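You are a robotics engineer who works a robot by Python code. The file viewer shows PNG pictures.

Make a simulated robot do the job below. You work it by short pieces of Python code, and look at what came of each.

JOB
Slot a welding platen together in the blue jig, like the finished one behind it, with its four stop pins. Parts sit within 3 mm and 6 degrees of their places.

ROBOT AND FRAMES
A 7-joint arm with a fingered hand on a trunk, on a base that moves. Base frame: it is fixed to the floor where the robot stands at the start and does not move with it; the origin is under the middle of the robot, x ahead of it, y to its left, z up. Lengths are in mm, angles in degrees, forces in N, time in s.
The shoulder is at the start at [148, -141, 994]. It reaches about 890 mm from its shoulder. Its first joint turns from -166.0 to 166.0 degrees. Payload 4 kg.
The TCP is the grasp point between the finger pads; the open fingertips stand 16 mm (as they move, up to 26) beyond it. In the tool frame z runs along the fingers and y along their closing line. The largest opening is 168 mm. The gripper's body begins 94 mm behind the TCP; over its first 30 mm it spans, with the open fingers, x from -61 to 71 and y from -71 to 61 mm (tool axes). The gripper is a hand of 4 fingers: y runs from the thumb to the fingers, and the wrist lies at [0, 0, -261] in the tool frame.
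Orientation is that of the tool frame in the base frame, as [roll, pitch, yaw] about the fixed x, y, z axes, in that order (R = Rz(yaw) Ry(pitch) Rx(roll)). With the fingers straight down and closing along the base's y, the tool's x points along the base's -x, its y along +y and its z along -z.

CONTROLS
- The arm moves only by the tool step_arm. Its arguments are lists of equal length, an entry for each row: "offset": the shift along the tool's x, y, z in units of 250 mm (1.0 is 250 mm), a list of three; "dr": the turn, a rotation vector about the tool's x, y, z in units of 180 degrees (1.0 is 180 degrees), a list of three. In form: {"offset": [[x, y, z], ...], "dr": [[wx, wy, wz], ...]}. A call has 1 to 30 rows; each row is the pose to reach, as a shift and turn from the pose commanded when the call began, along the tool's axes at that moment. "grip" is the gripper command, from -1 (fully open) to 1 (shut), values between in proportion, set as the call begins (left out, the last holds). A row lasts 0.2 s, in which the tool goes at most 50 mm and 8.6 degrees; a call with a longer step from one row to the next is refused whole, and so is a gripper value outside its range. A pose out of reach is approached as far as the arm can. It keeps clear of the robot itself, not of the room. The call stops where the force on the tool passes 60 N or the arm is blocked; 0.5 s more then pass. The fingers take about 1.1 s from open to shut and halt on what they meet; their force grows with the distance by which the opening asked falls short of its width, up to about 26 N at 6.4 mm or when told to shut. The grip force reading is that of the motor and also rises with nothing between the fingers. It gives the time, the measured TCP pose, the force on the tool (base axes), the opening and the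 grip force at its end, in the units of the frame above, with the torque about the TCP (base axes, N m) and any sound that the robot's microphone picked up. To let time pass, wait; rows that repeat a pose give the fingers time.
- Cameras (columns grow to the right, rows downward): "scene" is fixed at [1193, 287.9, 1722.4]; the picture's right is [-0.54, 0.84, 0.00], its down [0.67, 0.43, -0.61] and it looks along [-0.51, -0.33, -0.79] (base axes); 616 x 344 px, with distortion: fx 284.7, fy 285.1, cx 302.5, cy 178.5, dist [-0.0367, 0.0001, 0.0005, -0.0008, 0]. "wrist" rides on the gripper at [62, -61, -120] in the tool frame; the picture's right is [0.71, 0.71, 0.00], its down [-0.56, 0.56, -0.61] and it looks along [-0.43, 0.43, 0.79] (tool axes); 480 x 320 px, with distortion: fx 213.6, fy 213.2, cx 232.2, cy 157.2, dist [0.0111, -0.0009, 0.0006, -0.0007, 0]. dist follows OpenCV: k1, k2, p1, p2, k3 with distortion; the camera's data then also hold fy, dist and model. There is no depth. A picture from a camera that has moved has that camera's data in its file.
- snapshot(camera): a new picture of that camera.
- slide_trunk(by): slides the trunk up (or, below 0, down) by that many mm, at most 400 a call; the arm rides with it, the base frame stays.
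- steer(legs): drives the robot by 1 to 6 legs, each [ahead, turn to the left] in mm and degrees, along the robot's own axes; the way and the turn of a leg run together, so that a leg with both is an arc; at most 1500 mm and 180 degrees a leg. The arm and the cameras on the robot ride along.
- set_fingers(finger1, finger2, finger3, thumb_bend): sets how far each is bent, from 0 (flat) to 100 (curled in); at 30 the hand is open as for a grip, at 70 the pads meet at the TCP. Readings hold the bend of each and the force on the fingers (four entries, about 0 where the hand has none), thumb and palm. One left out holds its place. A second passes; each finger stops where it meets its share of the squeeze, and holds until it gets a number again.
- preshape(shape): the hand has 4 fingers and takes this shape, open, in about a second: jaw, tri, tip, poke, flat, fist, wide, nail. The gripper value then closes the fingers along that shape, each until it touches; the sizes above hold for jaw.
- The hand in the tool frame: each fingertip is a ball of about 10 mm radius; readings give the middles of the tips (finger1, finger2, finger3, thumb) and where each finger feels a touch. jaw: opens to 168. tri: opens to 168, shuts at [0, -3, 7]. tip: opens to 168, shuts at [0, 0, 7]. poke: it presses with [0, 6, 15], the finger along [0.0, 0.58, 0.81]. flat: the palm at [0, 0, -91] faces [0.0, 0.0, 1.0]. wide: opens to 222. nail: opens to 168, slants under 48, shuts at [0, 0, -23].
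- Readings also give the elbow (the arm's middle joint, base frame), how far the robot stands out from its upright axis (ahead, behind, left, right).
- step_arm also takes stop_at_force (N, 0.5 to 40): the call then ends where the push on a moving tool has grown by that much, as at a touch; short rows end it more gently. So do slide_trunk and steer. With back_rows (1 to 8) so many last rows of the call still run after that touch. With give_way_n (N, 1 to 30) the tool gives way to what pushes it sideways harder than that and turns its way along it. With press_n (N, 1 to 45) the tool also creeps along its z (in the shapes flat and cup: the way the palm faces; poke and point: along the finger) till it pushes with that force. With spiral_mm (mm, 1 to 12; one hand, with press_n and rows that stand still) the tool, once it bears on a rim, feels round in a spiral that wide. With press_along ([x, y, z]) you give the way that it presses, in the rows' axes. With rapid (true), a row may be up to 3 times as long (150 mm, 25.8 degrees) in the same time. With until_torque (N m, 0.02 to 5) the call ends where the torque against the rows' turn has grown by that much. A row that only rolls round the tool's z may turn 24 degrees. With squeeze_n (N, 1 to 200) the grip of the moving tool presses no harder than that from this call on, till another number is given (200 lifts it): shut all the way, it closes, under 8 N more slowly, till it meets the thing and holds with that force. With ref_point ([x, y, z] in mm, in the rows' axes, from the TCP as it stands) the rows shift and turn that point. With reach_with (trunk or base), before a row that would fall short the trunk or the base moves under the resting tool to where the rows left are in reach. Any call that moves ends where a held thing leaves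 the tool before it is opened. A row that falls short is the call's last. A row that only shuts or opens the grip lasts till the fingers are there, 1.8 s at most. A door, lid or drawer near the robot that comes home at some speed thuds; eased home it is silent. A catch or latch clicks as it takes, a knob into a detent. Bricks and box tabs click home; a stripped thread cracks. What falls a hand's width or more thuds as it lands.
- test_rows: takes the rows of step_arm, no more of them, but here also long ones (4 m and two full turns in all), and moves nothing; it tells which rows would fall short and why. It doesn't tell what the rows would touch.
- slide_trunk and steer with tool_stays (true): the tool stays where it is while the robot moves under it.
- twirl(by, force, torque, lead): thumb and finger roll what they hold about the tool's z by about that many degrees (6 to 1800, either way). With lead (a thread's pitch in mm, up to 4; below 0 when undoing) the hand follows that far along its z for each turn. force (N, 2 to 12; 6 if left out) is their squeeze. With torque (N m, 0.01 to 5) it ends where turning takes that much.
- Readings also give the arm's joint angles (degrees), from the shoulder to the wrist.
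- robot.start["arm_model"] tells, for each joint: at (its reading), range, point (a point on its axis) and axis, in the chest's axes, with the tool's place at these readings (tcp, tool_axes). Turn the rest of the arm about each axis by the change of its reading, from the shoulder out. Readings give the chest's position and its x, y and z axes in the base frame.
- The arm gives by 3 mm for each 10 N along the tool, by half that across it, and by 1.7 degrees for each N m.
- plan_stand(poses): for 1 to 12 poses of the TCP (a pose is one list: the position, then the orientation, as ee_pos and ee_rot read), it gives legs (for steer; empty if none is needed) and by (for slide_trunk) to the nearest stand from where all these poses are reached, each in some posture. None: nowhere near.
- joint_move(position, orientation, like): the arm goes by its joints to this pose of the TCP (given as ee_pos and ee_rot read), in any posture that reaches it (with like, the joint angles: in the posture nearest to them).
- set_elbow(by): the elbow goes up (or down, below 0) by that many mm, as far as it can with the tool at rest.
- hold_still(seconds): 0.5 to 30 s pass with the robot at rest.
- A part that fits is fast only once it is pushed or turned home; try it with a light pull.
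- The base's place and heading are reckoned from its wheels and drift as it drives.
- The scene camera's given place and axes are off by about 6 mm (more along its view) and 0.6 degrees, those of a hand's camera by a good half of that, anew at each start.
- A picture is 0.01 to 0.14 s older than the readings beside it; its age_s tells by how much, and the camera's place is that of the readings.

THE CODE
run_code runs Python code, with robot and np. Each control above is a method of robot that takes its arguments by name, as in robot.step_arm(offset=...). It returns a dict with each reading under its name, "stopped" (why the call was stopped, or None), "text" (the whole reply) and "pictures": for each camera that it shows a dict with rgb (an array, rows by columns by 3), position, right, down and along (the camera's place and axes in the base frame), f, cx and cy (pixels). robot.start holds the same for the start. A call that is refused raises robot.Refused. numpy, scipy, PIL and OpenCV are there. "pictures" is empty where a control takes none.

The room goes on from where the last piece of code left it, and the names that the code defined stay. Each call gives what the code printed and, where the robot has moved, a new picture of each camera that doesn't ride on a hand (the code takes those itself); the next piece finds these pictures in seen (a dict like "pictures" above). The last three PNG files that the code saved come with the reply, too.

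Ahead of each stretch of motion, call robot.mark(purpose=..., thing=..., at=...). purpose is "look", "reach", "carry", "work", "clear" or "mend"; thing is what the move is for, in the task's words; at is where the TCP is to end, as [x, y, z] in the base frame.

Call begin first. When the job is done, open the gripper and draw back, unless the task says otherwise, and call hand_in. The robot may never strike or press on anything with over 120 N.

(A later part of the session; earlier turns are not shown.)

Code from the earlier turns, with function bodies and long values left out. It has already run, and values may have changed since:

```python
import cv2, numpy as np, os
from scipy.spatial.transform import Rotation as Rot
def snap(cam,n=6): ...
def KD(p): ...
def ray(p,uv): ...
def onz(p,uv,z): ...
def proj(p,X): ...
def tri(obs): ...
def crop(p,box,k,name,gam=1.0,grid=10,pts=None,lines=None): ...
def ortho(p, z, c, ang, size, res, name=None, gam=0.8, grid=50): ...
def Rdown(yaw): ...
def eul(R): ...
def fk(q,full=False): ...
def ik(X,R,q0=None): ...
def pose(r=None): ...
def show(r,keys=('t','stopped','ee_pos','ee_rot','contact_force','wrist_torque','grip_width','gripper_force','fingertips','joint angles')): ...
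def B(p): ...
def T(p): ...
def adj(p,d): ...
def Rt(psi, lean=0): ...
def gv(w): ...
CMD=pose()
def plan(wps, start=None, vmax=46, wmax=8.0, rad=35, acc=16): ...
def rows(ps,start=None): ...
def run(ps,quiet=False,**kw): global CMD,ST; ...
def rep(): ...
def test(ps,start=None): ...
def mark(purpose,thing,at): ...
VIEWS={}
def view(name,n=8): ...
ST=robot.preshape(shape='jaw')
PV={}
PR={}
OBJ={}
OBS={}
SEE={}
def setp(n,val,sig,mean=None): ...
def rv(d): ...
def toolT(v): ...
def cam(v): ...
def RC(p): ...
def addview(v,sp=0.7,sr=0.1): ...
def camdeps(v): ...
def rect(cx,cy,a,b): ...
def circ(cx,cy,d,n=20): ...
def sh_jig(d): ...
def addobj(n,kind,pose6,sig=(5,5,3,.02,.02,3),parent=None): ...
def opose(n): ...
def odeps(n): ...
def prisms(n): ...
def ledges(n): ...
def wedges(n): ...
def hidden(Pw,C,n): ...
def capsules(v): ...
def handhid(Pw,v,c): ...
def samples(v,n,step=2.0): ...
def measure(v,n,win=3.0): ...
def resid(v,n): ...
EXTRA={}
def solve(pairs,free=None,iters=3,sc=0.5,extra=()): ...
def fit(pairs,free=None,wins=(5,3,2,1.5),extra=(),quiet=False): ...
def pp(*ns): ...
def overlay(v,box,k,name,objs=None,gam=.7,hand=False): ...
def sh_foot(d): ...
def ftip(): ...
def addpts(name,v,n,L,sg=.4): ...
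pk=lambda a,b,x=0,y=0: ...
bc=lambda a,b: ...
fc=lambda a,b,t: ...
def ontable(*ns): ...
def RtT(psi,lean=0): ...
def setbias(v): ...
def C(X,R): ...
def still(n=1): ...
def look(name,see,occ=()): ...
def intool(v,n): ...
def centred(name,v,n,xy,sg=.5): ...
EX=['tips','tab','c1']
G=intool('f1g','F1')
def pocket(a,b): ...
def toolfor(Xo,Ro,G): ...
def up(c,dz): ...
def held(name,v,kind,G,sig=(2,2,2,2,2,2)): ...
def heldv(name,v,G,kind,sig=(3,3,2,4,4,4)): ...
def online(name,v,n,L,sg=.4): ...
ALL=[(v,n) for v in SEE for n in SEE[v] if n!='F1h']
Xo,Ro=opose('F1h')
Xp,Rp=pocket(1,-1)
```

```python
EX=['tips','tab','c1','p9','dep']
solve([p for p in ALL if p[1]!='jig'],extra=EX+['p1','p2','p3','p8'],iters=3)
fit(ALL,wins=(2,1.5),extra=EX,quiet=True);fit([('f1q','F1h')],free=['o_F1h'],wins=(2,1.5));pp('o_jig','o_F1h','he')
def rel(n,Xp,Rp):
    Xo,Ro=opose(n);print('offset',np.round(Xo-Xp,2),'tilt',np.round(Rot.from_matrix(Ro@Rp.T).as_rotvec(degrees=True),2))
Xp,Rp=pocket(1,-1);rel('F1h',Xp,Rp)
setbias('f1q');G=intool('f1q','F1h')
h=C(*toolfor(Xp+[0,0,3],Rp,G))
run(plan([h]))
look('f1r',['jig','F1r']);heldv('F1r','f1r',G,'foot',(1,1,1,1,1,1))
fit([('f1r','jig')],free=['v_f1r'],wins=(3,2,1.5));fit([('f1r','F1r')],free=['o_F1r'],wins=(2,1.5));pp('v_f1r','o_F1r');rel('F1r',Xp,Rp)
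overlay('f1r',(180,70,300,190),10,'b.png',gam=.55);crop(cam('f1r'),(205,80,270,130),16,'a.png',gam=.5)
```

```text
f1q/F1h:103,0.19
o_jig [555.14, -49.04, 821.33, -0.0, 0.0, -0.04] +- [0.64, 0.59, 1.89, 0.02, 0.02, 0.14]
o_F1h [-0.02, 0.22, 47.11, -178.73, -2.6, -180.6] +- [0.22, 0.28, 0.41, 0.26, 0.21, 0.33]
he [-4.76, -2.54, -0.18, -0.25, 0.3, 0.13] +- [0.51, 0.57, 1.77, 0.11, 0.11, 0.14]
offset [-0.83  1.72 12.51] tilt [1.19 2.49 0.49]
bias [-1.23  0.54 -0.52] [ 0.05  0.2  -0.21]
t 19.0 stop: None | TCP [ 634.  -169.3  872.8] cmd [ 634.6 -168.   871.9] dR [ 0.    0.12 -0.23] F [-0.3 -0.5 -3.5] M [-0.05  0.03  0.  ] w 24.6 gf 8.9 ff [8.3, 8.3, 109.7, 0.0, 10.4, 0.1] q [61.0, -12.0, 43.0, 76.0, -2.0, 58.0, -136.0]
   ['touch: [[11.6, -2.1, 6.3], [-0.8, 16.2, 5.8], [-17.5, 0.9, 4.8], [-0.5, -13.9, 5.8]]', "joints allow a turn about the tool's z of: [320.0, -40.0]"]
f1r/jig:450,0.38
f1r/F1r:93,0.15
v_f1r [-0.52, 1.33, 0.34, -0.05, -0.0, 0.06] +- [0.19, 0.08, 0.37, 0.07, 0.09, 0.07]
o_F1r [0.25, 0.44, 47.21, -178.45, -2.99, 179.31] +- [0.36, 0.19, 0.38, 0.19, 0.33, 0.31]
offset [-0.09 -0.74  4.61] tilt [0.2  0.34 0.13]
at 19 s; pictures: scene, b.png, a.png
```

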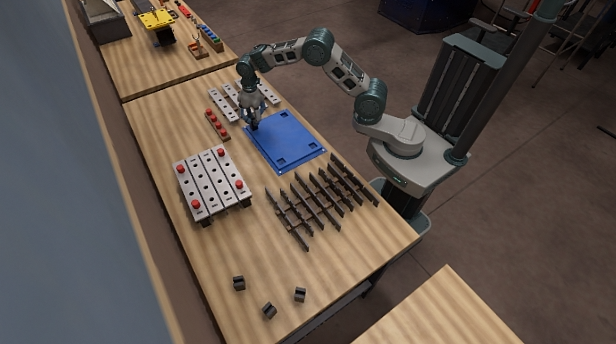

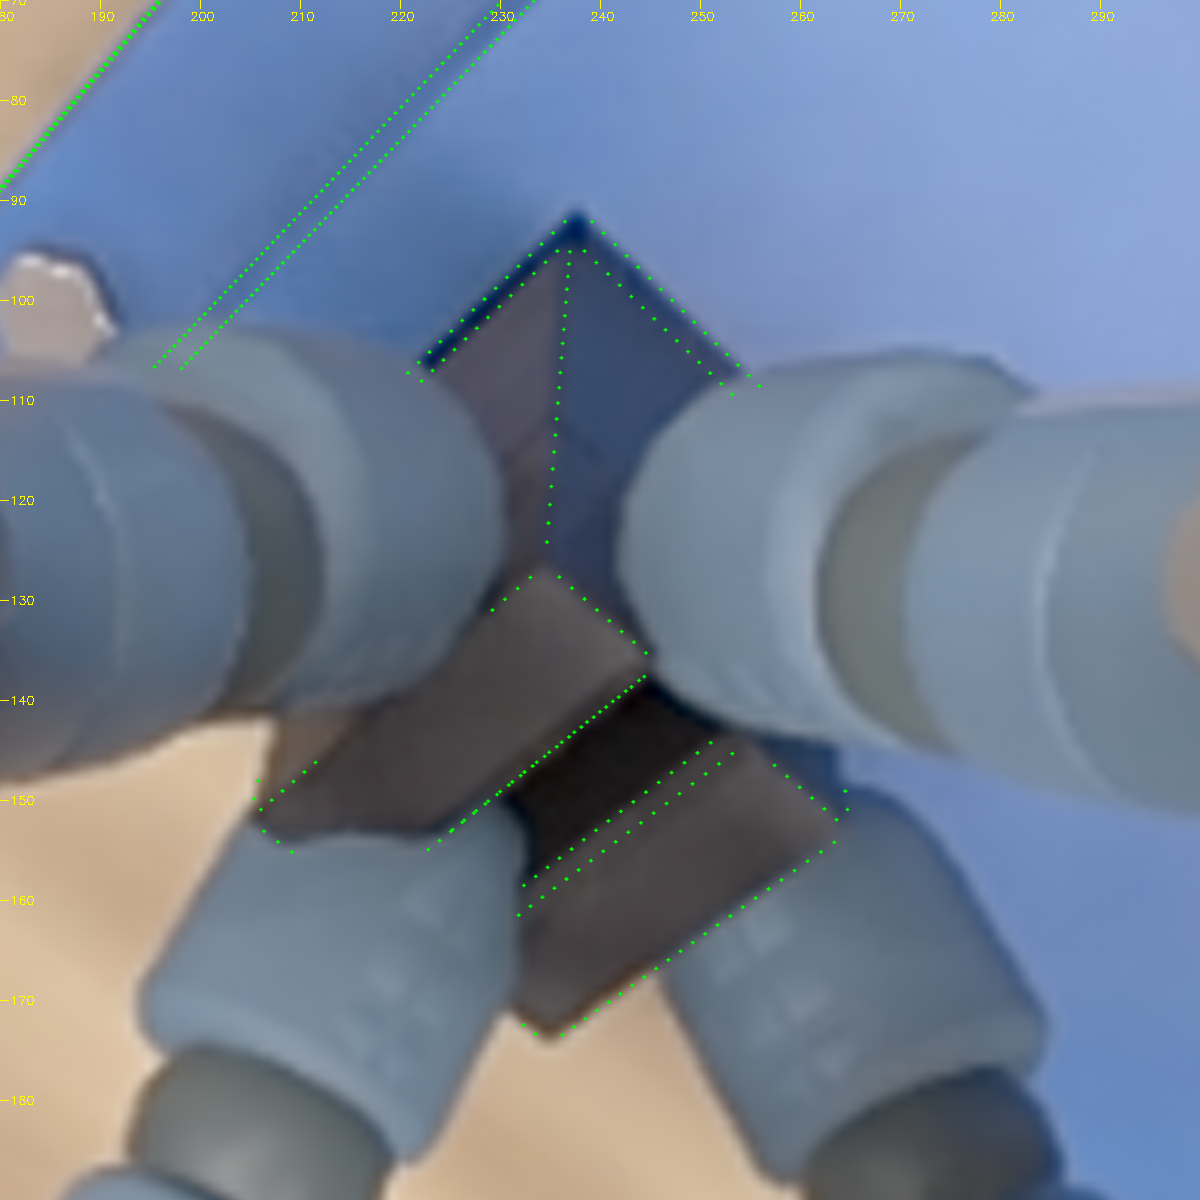

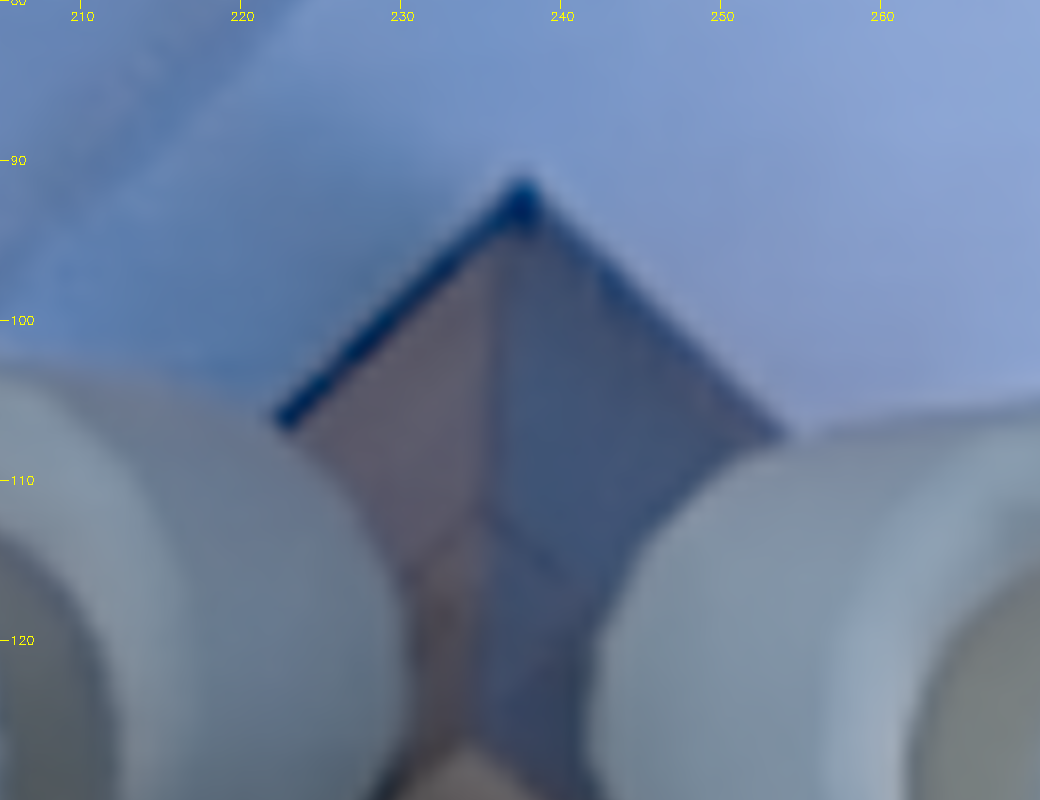

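```python
def down(d,shift=(0,0),step=4,force=6,first=None,**kw):
    n=max(int(np.ceil(d/step)),1);X,R=CMD
    ps=[(X+B([shift[0],shift[1],-d*(i+1)/n]),R) for i in range(n)]
    if first: ps=[(X+B([shift[0],shift[1],-first]),R)]+[p for p in ps if p[0][2]<X[2]-first-.5]
    return run(ps,stop_at_force=force,**kw)
mark('carry','foot',CMD[0]-[0,0,15])
down(19,shift=(.2,.7),first=1,force=6)
look('f1s',['jig','F1s']);heldv('F1s','f1s',intool('f1r','F1r'),'foot',(1,1,1,1,1,1))
fit([('f1s','jig')],free=['v_f1s'],wins=(3,2,1.5));fit([('f1s','F1s')],free=['o_F1s'],wins=(2,1.5));pp('v_f1s','o_F1s');rel('F1s',Xp,Rp)
overlay('f1s',(180,70,300,190),10,'b.png',gam=.55)
```

```text
t 20.8 stop: stopped in row 6: the force on the tool changed by as much as was asked; the commanded pose now lies on the row's line, as far along as the tool got | TCP [ 634.1 -168.3  860.1] cmd [ 634.1 -168.3  860.1] dR [0. 0. 0.] F [-2.2 -1.8 -1.6] M [-0.07  0.08 -0.04] w 25.2 gf 9.2 ff [8.3, 7.5, 111.0, 0.0, 10.7, 0.0] q [61.0, -12.0, 44.0, 77.0, -2.0, 56.0, -136.0]
   ['touch: [[12.1, -2.2, 5.9], [-0.1, 16.0, 6.2], [-17.7, 1.1, 5.0], [0.7, -13.0, 5.9]]', "joints allow a turn about the tool's z of: [320.0, -40.0]", "stopped in row 6: the force on the tool changed by as much as was asked; the commanded pose now lies on the row's line, as far along as the tool got"]
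f1s/jig:509,0.36
f1s/F1s:84,0.12
v_f1s [-0.09, 1.09, 1.13, 0.01, -0.03, 0.04] +- [0.19, 0.07, 0.35, 0.07, 0.09, 0.07]
o_F1s [0.52, 0.64, 47.12, -178.16, -3.43, 179.43] +- [0.48, 0.49, 0.44, 0.43, 0.42, 0.34]
offset [-0.36  0.36 -8.2 ] tilt [ 0.43  0.82 -0.11]
at 21 s; pictures: scene, b.png
```

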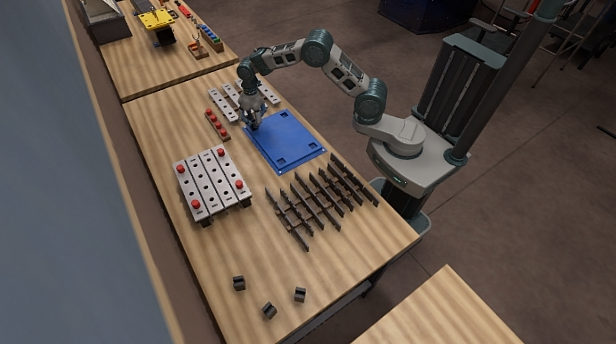

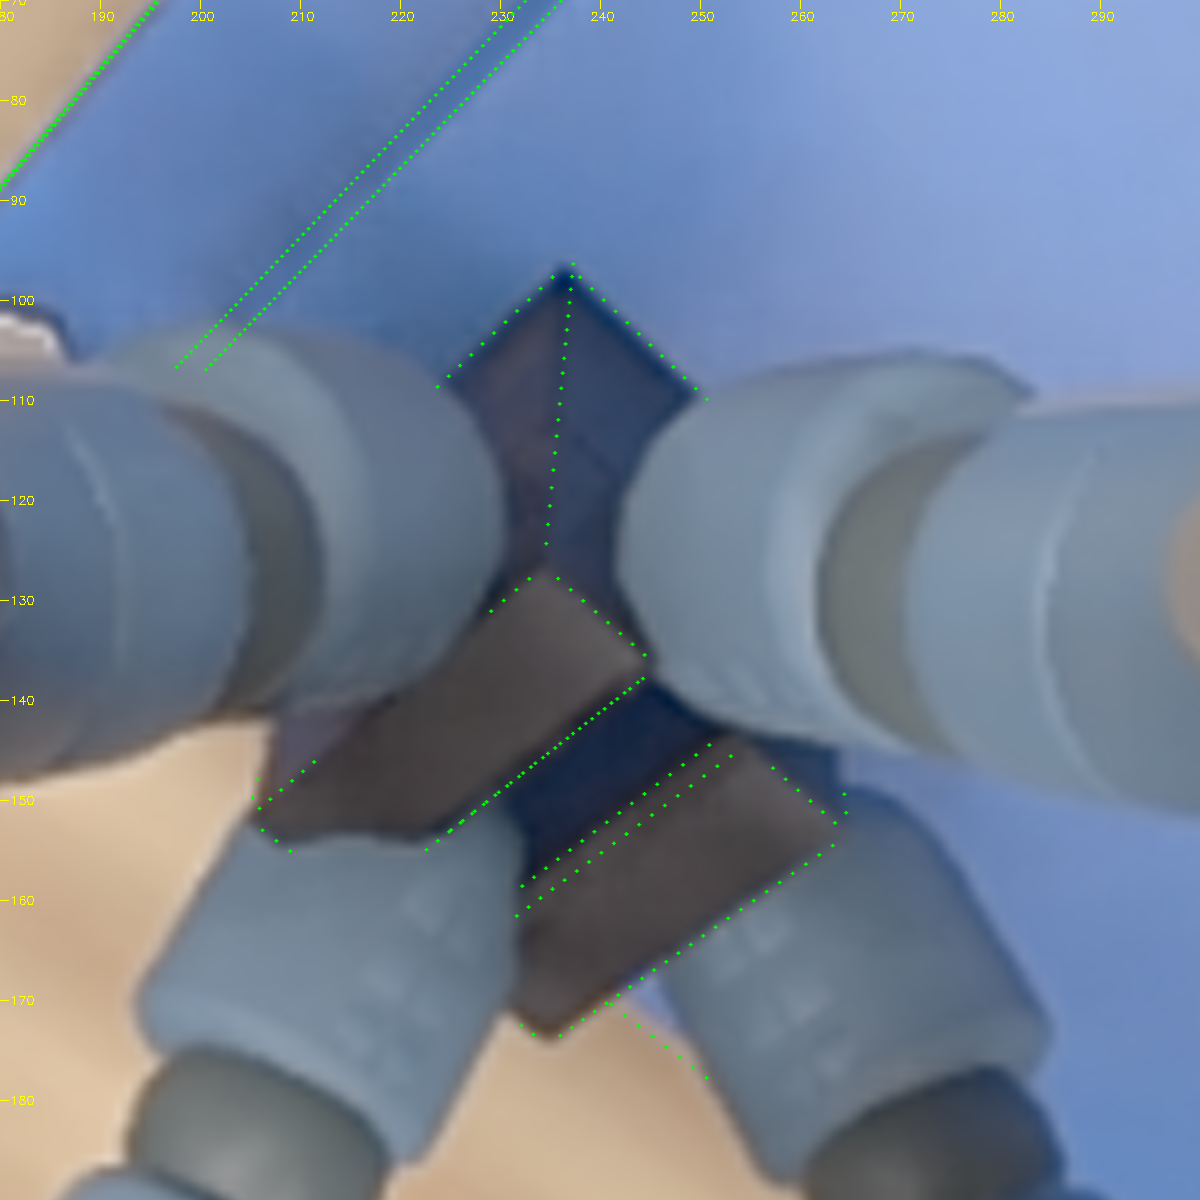

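```python
print(ST['bend'])
mark('clear','foot',CMD[0])
ST=robot.set_fingers(finger1=58,finger3=58);rep();print(ST['fingertips'],ST['bend'])
p=view('tmp');crop(p,(160,60,320,220),7,'a.png',gam=.6)
```

```text
[66.0, 64.0, 67.0, 64.0]
t 21.7 stop: None | TCP [ 634.1 -168.3  859.6] cmd [ 634.1 -168.3  860.1] dR [ 0.   0.2 -0.1] F [-1.7 -0.9 -3.4] M [-0.07  0.07 -0.02] w 16.2 gf 65.9 ff [0.0, 8.1, 112.8, 0.1, 9.5, 0.1] q [61.0, -12.0, 44.0, 77.0, -2.0, 56.0, -136.0]
   ['mean force: [-2.59, -1.1, -2.7]', 'touch: [-, [-0.2, 15.6, 6.5], [-17.6, 1.1, 4.5], [-0.3, -14.1, 6.4]]']
[[23.1, 0.5, 5.8], [0.2, 23.6, 6.7], [-18.3, -0.3, 4.7], [-0.5, -20.6, 6.7]] [64.0, 64.0, 67.0, 64.0]
at 22 s; pictures: scene, a.png
```

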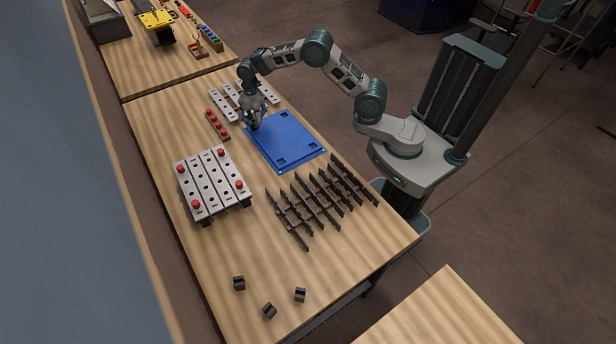

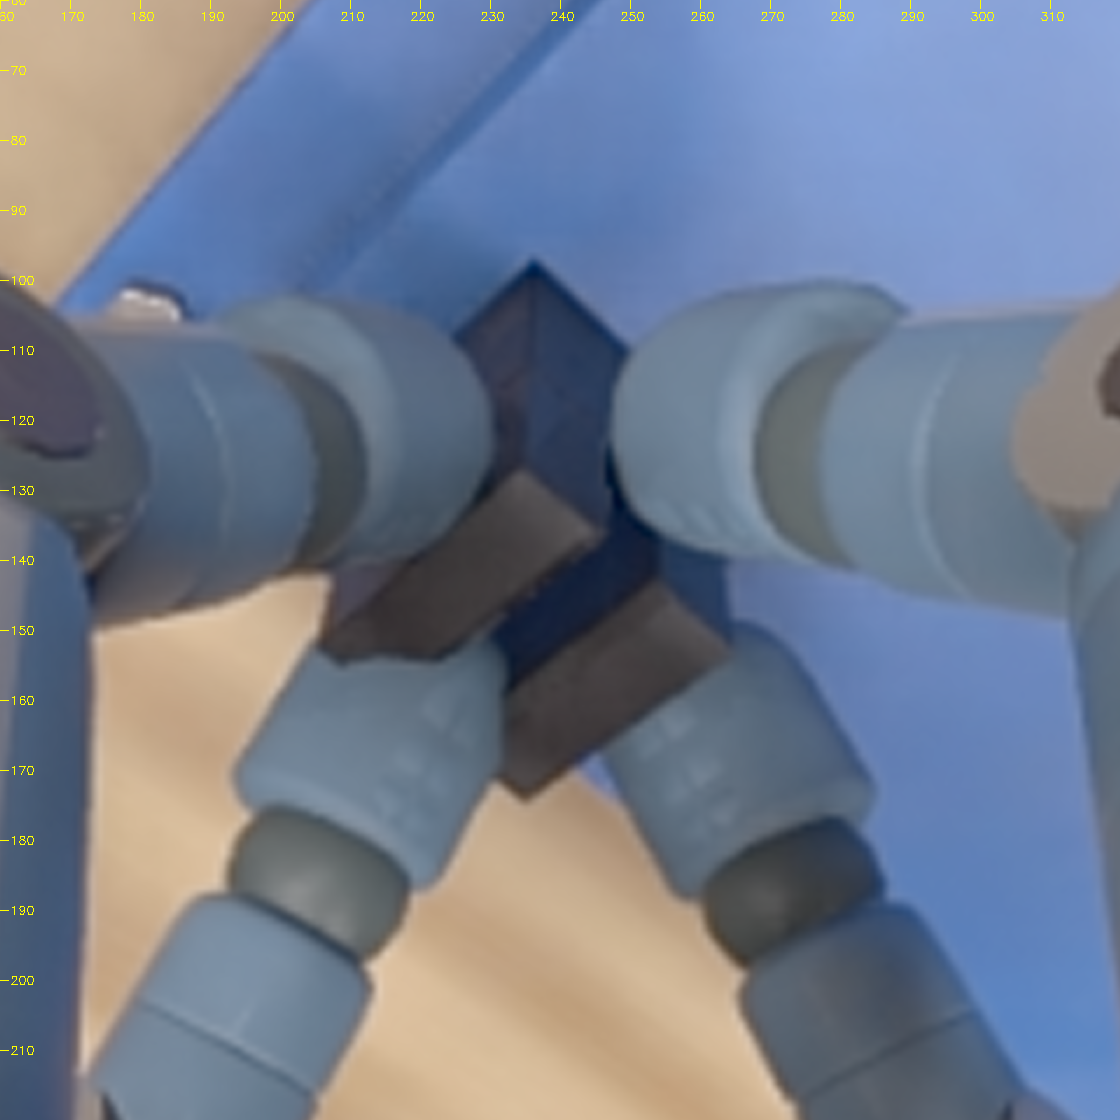

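```python
mark('mend','foot',CMD[0])
run(still(1),squeeze_n=200);print(ST['fingertips'],ST['bend'])
ST=robot.set_fingers(finger2=70,thumb_bend=70);rep();print(ST['fingertips'],ST['bend'])
ST=robot.set_fingers(finger3=55);rep();print(ST['fingertips'],ST['bend'])
p=view('tmp');crop(p,(160,60,320,220),7,'a.png',gam=.6)
```

```text
t 22.4 stop: None | TCP [ 634.1 -168.2  857.3] cmd [ 634.1 -168.3  860.1] dR [ 0.   0.3 -0.1] F [-3.6 -0.6 -4.4] M [-0.14  0.2  -0.01] w 23.8 gf 67.4 ff [0.0, 9.9, 114.6, 0.0, 10.6, 0.0] q [61.0, -12.0, 44.0, 77.0, -1.0, 56.0, -136.0]
   ['mean force: [-2.79, -0.71, -4.13]', 'touch: [-, [0.0, 16.2, 6.1], [-20.1, 1.3, 3.1], [-0.3, -13.5, 5.5]]', "joints allow a turn about the tool's z of: [320.0, -40.0]"]
[[32.6, -0.8, 5.4], [-0.4, 21.7, 6.3], [-18.9, -0.2, 2.6], [-0.5, -20.6, 6.7]] [59.0, 64.0, 66.0, 64.0]
t 23.4 stop: None | TCP [ 629.8 -169.6  858.1] cmd [ 634.1 -168.3  860.1] dR [ 0.01  0.6  -0.2 ] F [-6.1 -1.8 -3.3] M [-0.12  0.25  0.06] w 27.5 gf 61.6 ff [0.0, 4.3, 109.9, 0.1, 9.2, 0.1] q [61.0, -12.0, 44.0, 77.0, -1.0, 56.0, -136.0]
   ['mean force: [-5.32, 0.93, -4.18]', 'touch: [-, [0.0, 15.6, 9.4], [-23.3, 0.9, 1.3], [0.2, -13.5, 12.7]]']
[[35.8, -0.4, 5.7], [-0.3, 23.4, 10.1], [-22.7, 0.1, 3.0], [-0.4, -21.3, 13.1]] [57.0, 63.0, 64.0, 70.0]
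t 24.2 stop: None | TCP [ 631.5 -168.3  858.2] cmd [ 634.1 -168.3  860.1] dR [ 0.01  0.8  -0.2 ] F [-5.6 -2.  -6.9] M [-0.13  0.27  0.09] w 27.4 gf 62.2 ff [0.0, 4.3, 111.2, 0.0, 9.4, 0.1] q [61.0, -12.0, 44.0, 77.0, -1.0, 56.0, -137.0]
   ['mean force: [-6.42, 0.67, -4.97]', 'touch: [-, [0.0, 16.4, 12.5], [-24.2, 0.7, -0.8], [-0.1, -13.9, 12.5]]']
[[35.8, -0.4, 5.7], [1.0, 23.0, 12.0], [-23.7, 0.4, -1.0], [-0.4, -21.3, 13.1]] [57.0, 62.0, 65.0, 70.0]
at 24 s; pictures: scene, a.png
```

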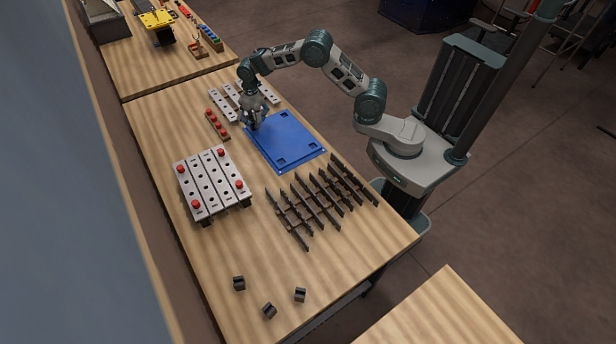

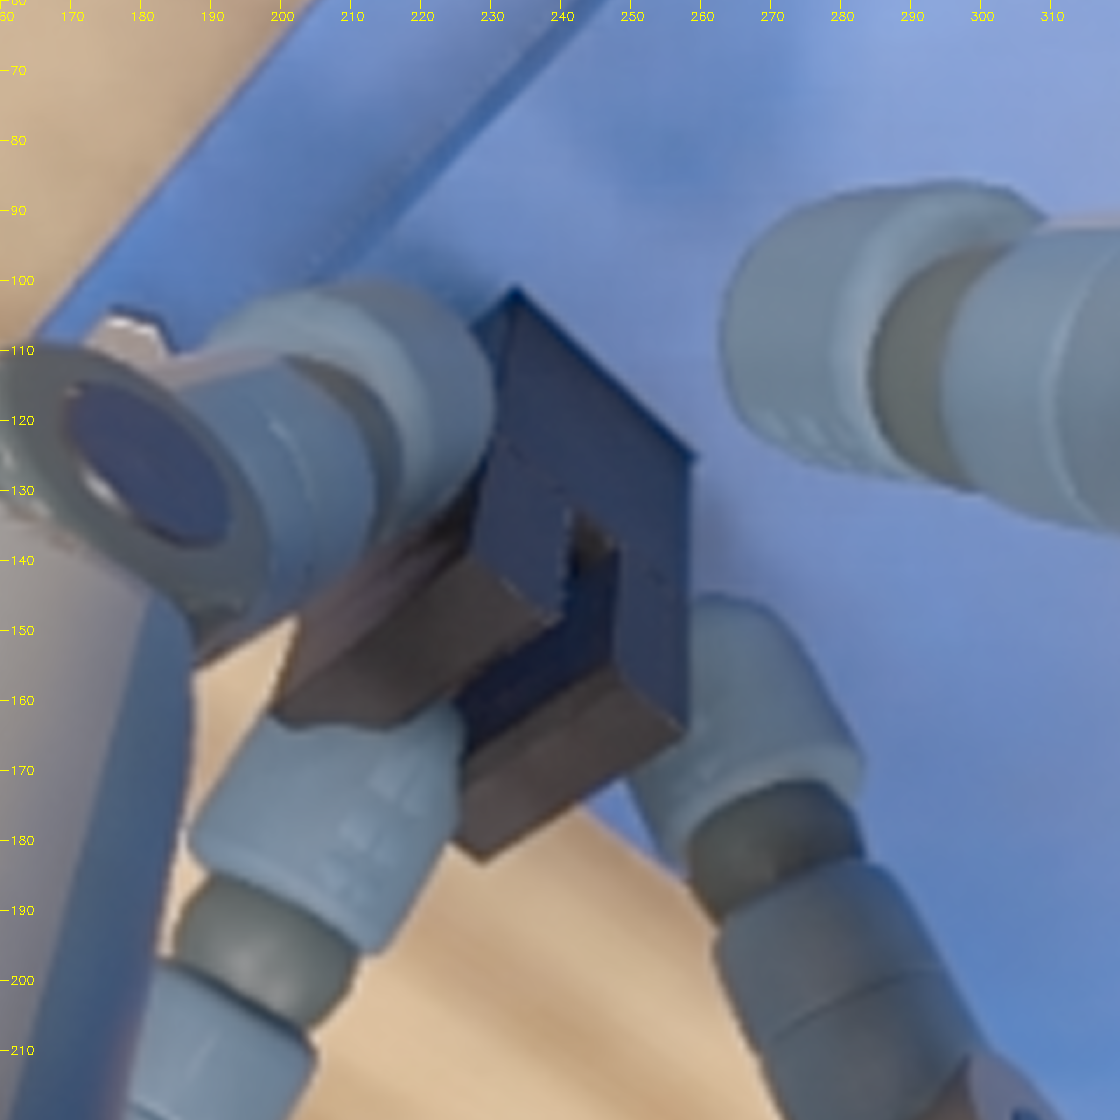

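```python
look('f1t',['jig','F1t']);heldv('F1t','f1t',intool('f1r','F1r'),'foot',(8,4,4,10,15,10))
addpts('q','f1t','F1t',[(fc(-1,-1,1),(227,138.8)),(fc(1,1,1),(229,183.3)),(fc(1,-1,1),(198.3,161.3)),(fc(-1,1,1),(258,164.8))])
online('q2','f1t','F1t',[(fc(-1,-1,1),(0,0,1),(233,105)),(fc(-1,1,1),(0,0,1),(258.8,128))])
solve([],free=['o_F1t'],extra=['q','q2'],iters=6);fit([('f1t','jig')],free=['v_f1t'],wins=(3,2,1.5));fit([('f1t','F1t')],free=['o_F1t'],wins=(2,1.5),extra=['q']);pp('o_F1t');rel('F1t',Xp,Rp)
def tipsin(v,n):
    X,R=intool(v,n);return np.round((np.array(VIEWS[v]['st']['fingertips'])-X)@R,1).tolist()
for v,n in[('f1q','F1h'),('f1r','F1r'),('f1s','F1s'),('f1t','F1t')]:print(v,tipsin(v,n))
X,R=intool('f1g','F1');print(np.round((np.array(VIEWS['f1c']['st']['fingertips'])-X)@R,1).tolist())
overlay('f1t',(160,60,320,220),7,'a.png',gam=.6);crop(cam('f1t'),(0,0,480,320),3,'b.png',gam=.7,grid=20)
```

```text
f1t/jig:530,0.28
f1t/F1t:109,0.21
o_F1t [-2.82, 0.49, 41.31, -178.6, -7.02, 179.51] +- [0.29, 0.25, 0.38, 0.2, 0.31, 0.27]
offset [-0.46  0.21 -5.07] tilt [ 0.07  5.15 -0.31]
f1q [[-19.7, 0.9, 40.2], [-2.2, 22.7, 40.3], [14.4, 1.2, 43.2], [-1.6, -19.9, 40.8]]
f1r [[-19.7, 0.9, 40.2], [-1.8, 24.2, 39.8], [16.3, 0.2, 43.4], [-1.6, -19.9, 41.0]]
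f1s [[-19.7, 0.8, 40.0], [-1.9, 24.2, 39.6], [16.2, 0.3, 43.5], [-1.6, -19.9, 41.1]]
f1t [[-42.7, 0.2, 30.6], [-7.2, 23.2, 28.1], [15.6, 0.8, 44.5], [-6.0, -21.1, 28.2]]
[[-21.2, -1.0, 40.2], [-2.1, 21.4, 40.2], [21.6, -1.4, 41.2], [-0.6, -21.2, 41.0]]
at 24 s; pictures: a.png, b.png
```

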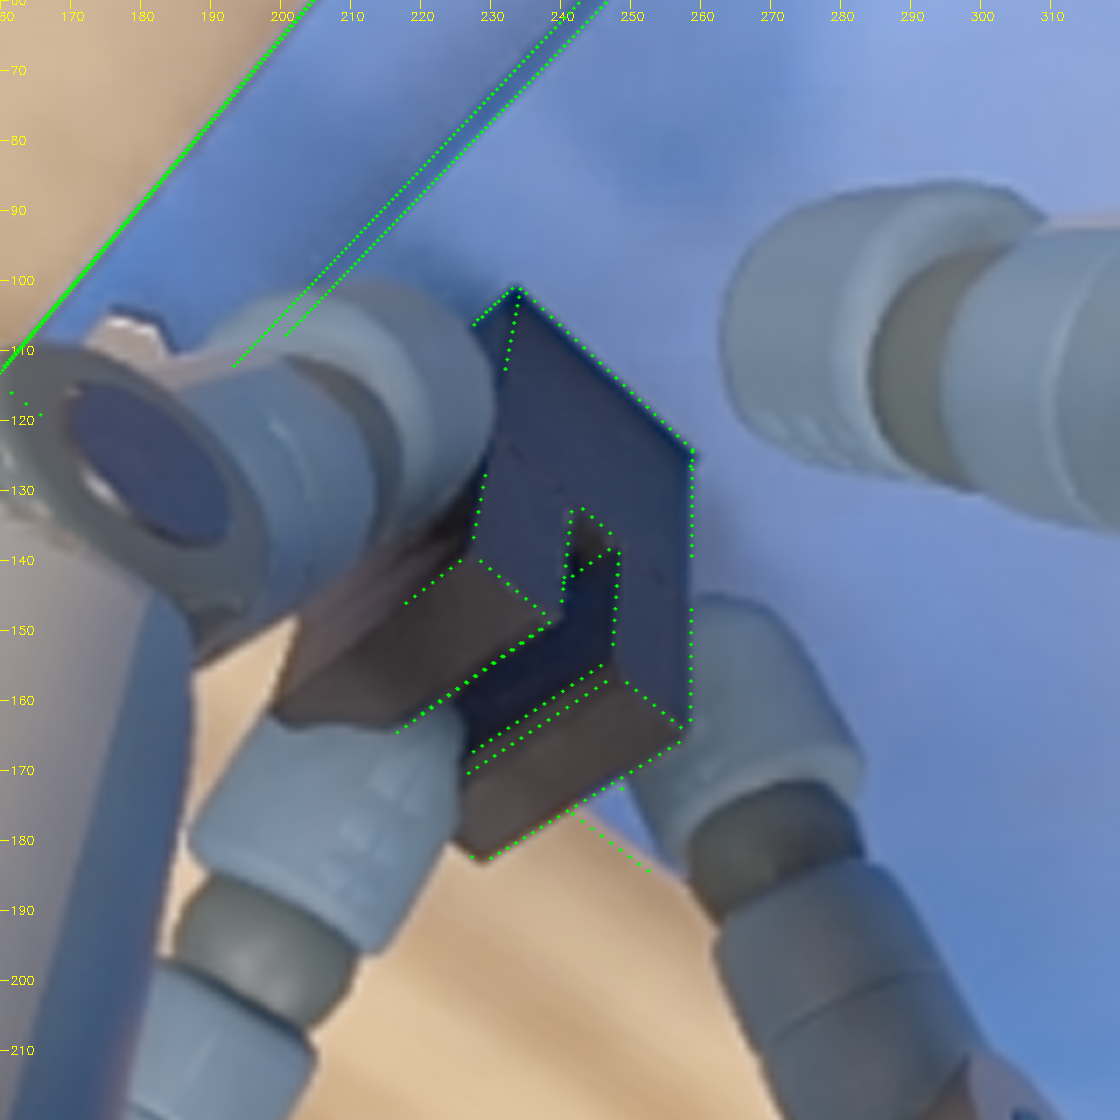

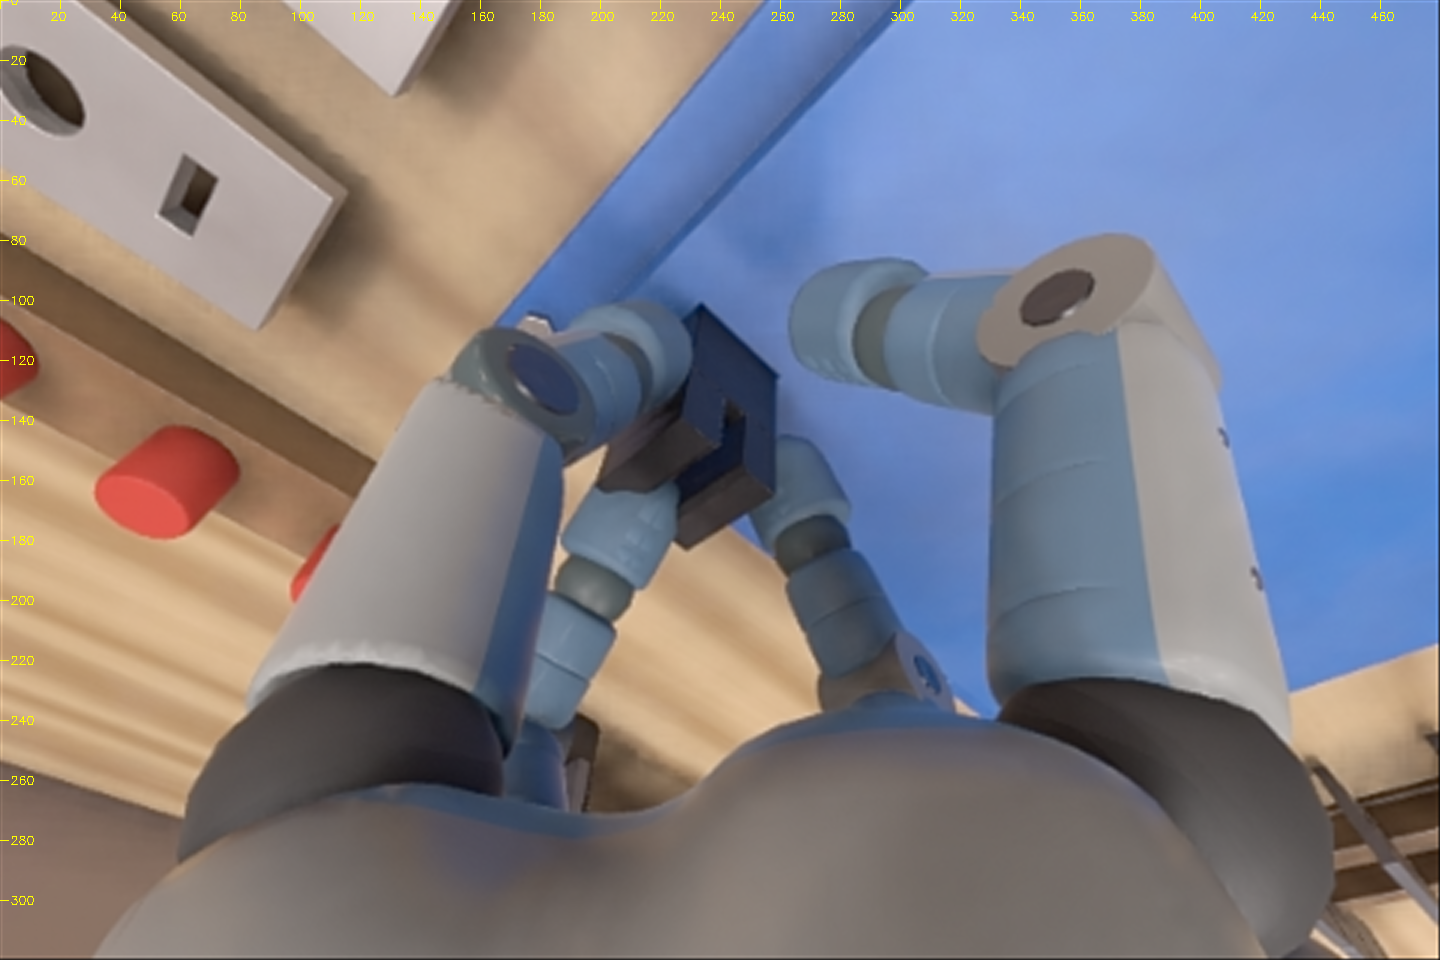

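```python
ST=robot.set_fingers(finger3=66);rep();print(ST['fingertips'],ST['bend'])
```

```text
t 25.1 stop: None | TCP [ 633.  -169.2  858.9] cmd [ 634.1 -168.3  860.1] dR [-0.1  0.2 -0. ] F [-3.1 -2.1 -1.5] M [-0.06  0.11  0.07] w 27.5 gf 63.1 ff [0.0, 4.3, 113.3, 0.0, 8.5, 0.0] q [61.0, -12.0, 44.0, 77.0, -1.0, 56.0, -136.0]
   ['mean force: [-3.8, -0.4, -2.99]', 'touch: [-, [0.4, 15.6, 13.5], [-21.0, 1.3, 1.5], [-0.2, -14.0, 13.1]]']
[[35.8, -0.4, 5.7], [0.1, 22.5, 12.8], [-21.4, -0.2, 1.5], [-0.4, -21.3, 13.1]] [57.0, 62.0, 66.0, 70.0]
at 25 s; pictures: scene
```

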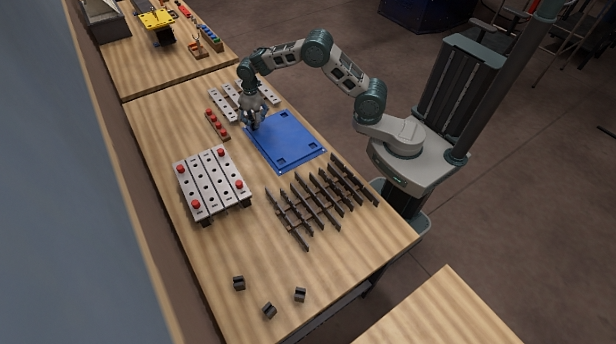

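```python
ST=robot.set_fingers(finger2=50,thumb_bend=50);rep();print(ST['fingertips'],ST['bend'])
look('f1u',['jig','F1u']);heldv('F1u','f1u',intool('f1t','F1t'),'foot',(4,4,4,6,6,6))
fit([('f1u','jig')],free=['v_f1u'],wins=(3,2,1.5));fit([('f1u','F1u')],free=['o_F1u'],wins=(8,6,4,2,1.5));pp('o_F1u');rel('F1u',Xp,Rp);print(tipsin('f1u','F1u'))
overlay('f1u',(160,60,320,220),7,'a.png',gam=.6)
```

```text
t 26.4 stop: None | TCP [ 633.5 -167.5  857.5] cmd [ 634.1 -168.3  860.1] dR [ 0.   0.1 -0. ] F [-1.5 -2.2 -2.3] M [-0.04  0.05 -0.03] w 54.4 gf 57.2 ff [0.1, 0.1, 113.7, 0.1, 0.1, 0.0] q [61.0, -12.0, 44.0, 77.0, -2.0, 56.0, -136.0]
   ['mean force: [-2.3, -1.13, -2.55]', 'touch: [-, -, [-20.0, 0.6, 2.0], -]']
[[35.8, -0.4, 5.7], [-0.3, 46.7, 12.7], [-19.9, 0.2, 1.0], [0.0, -59.2, 9.4]] [57.0, 51.0, 67.0, 49.0]
f1u/jig:501,0.48
f1u/F1u:167,0.18
o_F1u [-0.08, 0.48, 42.83, -178.55, -5.09, 179.92] +- [0.17, 0.17, 0.35, 0.21, 0.23, 0.29]
offset [ 0.44  0.23 -5.24] tilt [ 0.    2.52 -0.58]
[[-39.0, 0.0, 33.8], [-2.4, 47.0, 28.9], [16.0, 0.8, 43.4], [-3.1, -58.8, 34.8]]
at 26 s; pictures: scene, a.png
```

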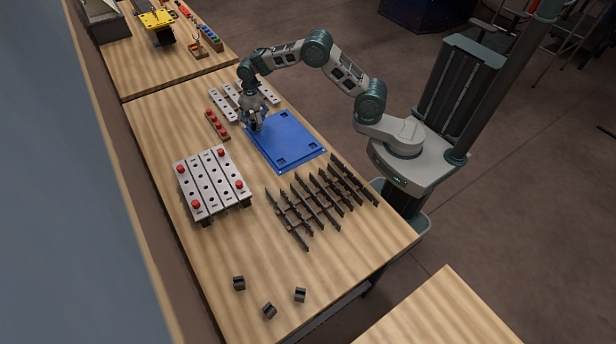

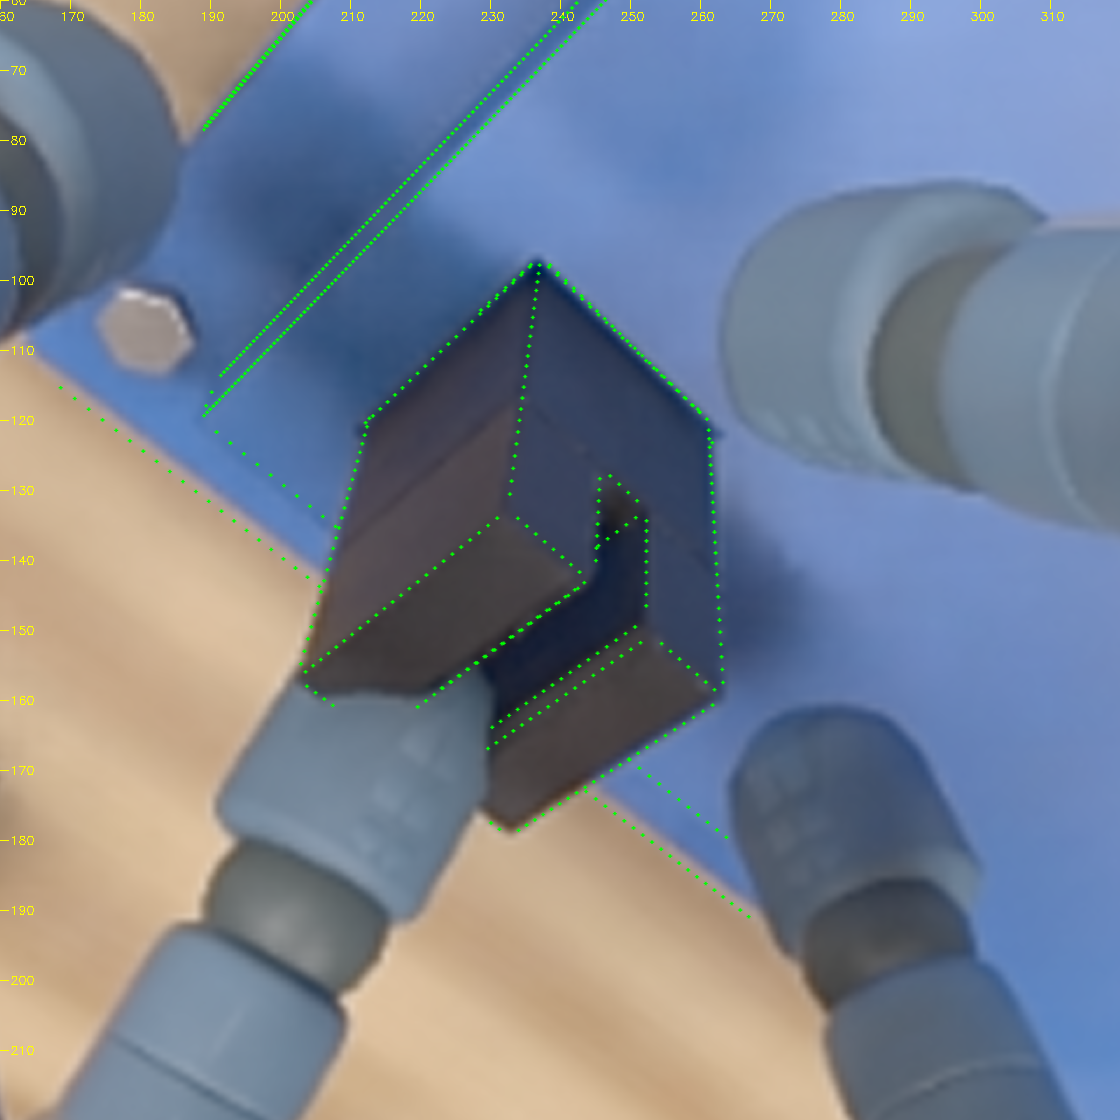

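```python
def turnabout(P,ang,n,shift=(0,0,0),start=None):
    X,R=start or CMD;out=[]
    for i in range(1,n+1):
        Q=Rot.from_euler('z',ang*i/n,degrees=True).as_matrix();out.append((P+Q@(X-P)+B(shift)*i/n,Q@R))
    return out
X,R=CMD
run([(X+B([-.4,0,-2.5]),R),(X+B([-.8,0,-5]),R)]);print(ST['fingertips'])
ball=CMD[0]+CMD[1]@np.array(ST['fingertips'][2])
run(turnabout(ball,-30,6,(2.5,0,0)),until_torque=1.5);print(ST['fingertips'])
p=view('tmp');crop(p,(140,50,330,230),6,'a.png',gam=.6)
```

```text
t 27.0 stop: None | TCP [ 633.8 -168.2  855.3] cmd [ 633.3 -168.3  855.1] dR [-0.1 -0.1 -0. ] F [ 0.4 -2.4  2.1] M [-0.08 -0.1  -0.03] w 54.9 gf 58.0 ff [0.0, 0.0, 115.7, 0.0, 0.0, 0.1] q [61.0, -12.0, 44.0, 78.0, -2.0, 55.0, -136.0]
   ['touch: [-, -, [-20.3, 0.8, 1.0], -]', "joints allow a turn about the tool's z of: [320.0, -40.0]"]
[[35.8, -0.4, 5.7], [-0.3, 49.1, 12.1], [-19.9, 0.2, 1.0], [0.0, -59.8, 9.2]]
t 28.7 stop: None | TCP [ 638.7 -157.5  854.1] cmd [ 638.5 -158.3  855.1] dR [-0.02 -0.22  0.  ] F [ 1.2  0.8 -0.6] M [0.02 0.01 0.04] w 54.9 gf 0.8 ff [0.0, 0.1, 1.0, 0.0, 0.0, 0.1] q [56.0, -8.0, 43.0, 80.0, 1.0, 54.0, -107.0]
   ['touch: [-, -, [-15.2, -6.8, 2.0], -]', "joints allow a turn about the tool's z of: [290.0, -70.0]"]
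[[35.8, -0.4, 5.7], [-0.3, 49.1, 12.1], [-21.5, 0.1, 2.4], [0.0, -59.8, 9.2]]
at 29 s; pictures: scene, a.png
```

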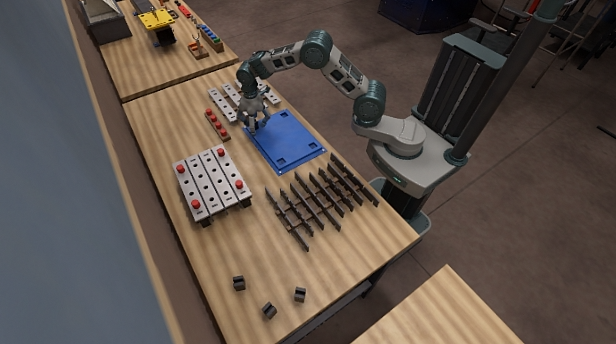

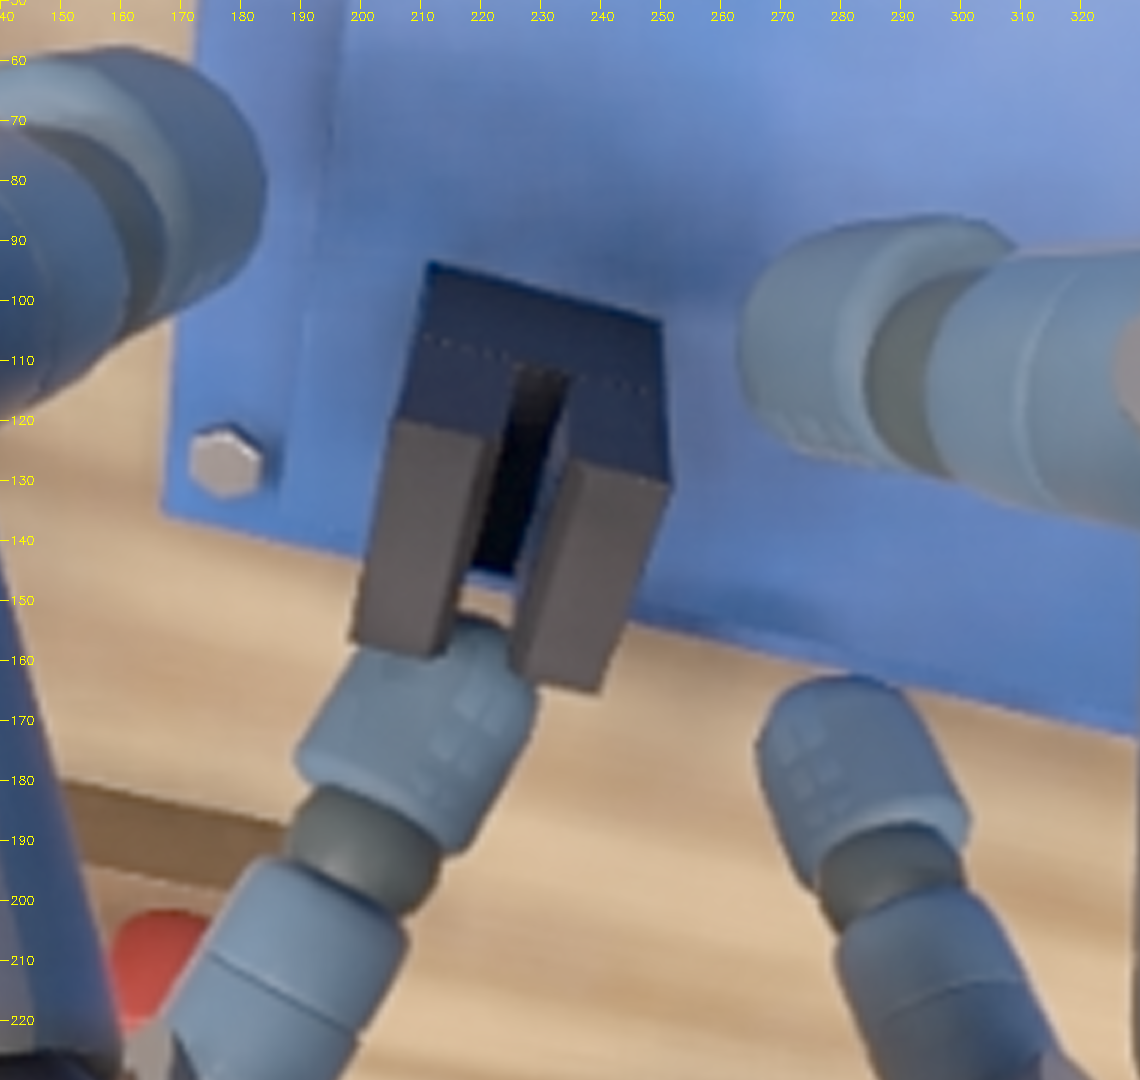

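```python
X,R=CMD
tgt=(X+B([15,25,65]),Rt(-35))
mark('clear','foot',tgt[0])
run([(X+[0,0,1.5],R)]+plan([(X+[0,0,40],R),tgt],start=(X+[0,0,1.5],R),rad=15),grip=gv(80))
ST=robot.preshape(shape='tip');rep()
addobj('A1','foot',[0.0+80,-119.3,-8.5,0,0,0],(1,1,2,.05,.05,2),parent='jig')
look('a1',['jig','A1'])
fit([('a1','jig')],free=['v_a1'],wins=(3,2,1.5));fit([('a1','A1')],free=['o_A1'],wins=(3,2,1.5));pp('v_a1','o_A1')
overlay('a1',(0,0,480,320),3,'a.png')
```

```text
t 30.2 stop: None | TCP [ 652.7 -132.2  920.5] cmd [ 653.5 -133.3  920.1] dR [ 0.08 -0.06  0.1 ] F [ 0.3 -0.9  0.8] M [-0.01  0.03 -0.01] w 80.0 gf 0.0 ff [0.0, 0.1, 0.0, 0.0, 0.0, 0.1] q [53.0, -7.0, 38.0, 74.0, -0.0, 68.0, -100.0]
   ["joints allow a turn about the tool's z of: [280.0, -80.0]"]
t 31.1 stop: None | TCP [ 652.7 -132.4  920. ] cmd [ 653.5 -133.3  920.1] dR [ 0.22 -0.03  0.4 ] F [-0.1  0.5  0.3] M [ 0.   -0.01 -0.01] w 167.3 gf 0.2 ff [0.0, 0.0, 0.0, 0.1, 0.0, 0.0] q [53.0, -7.0, 38.0, 74.0, -0.0, 68.0, -100.0]
a1/jig:395,0.53
a1/A1:98,0.23
v_a1 [0.12, 0.33, 1.38, -0.04, -0.04, -0.02] +- [0.23, 0.2, 0.44, 0.09, 0.1, 0.08]
o_A1 [78.93, -119.06, -5.6, 0.01, 0.0, -0.82] +- [0.2, 0.08, 0.55, 0.05, 0.05, 0.29]
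at 31 s; pictures: scene, a.png
```

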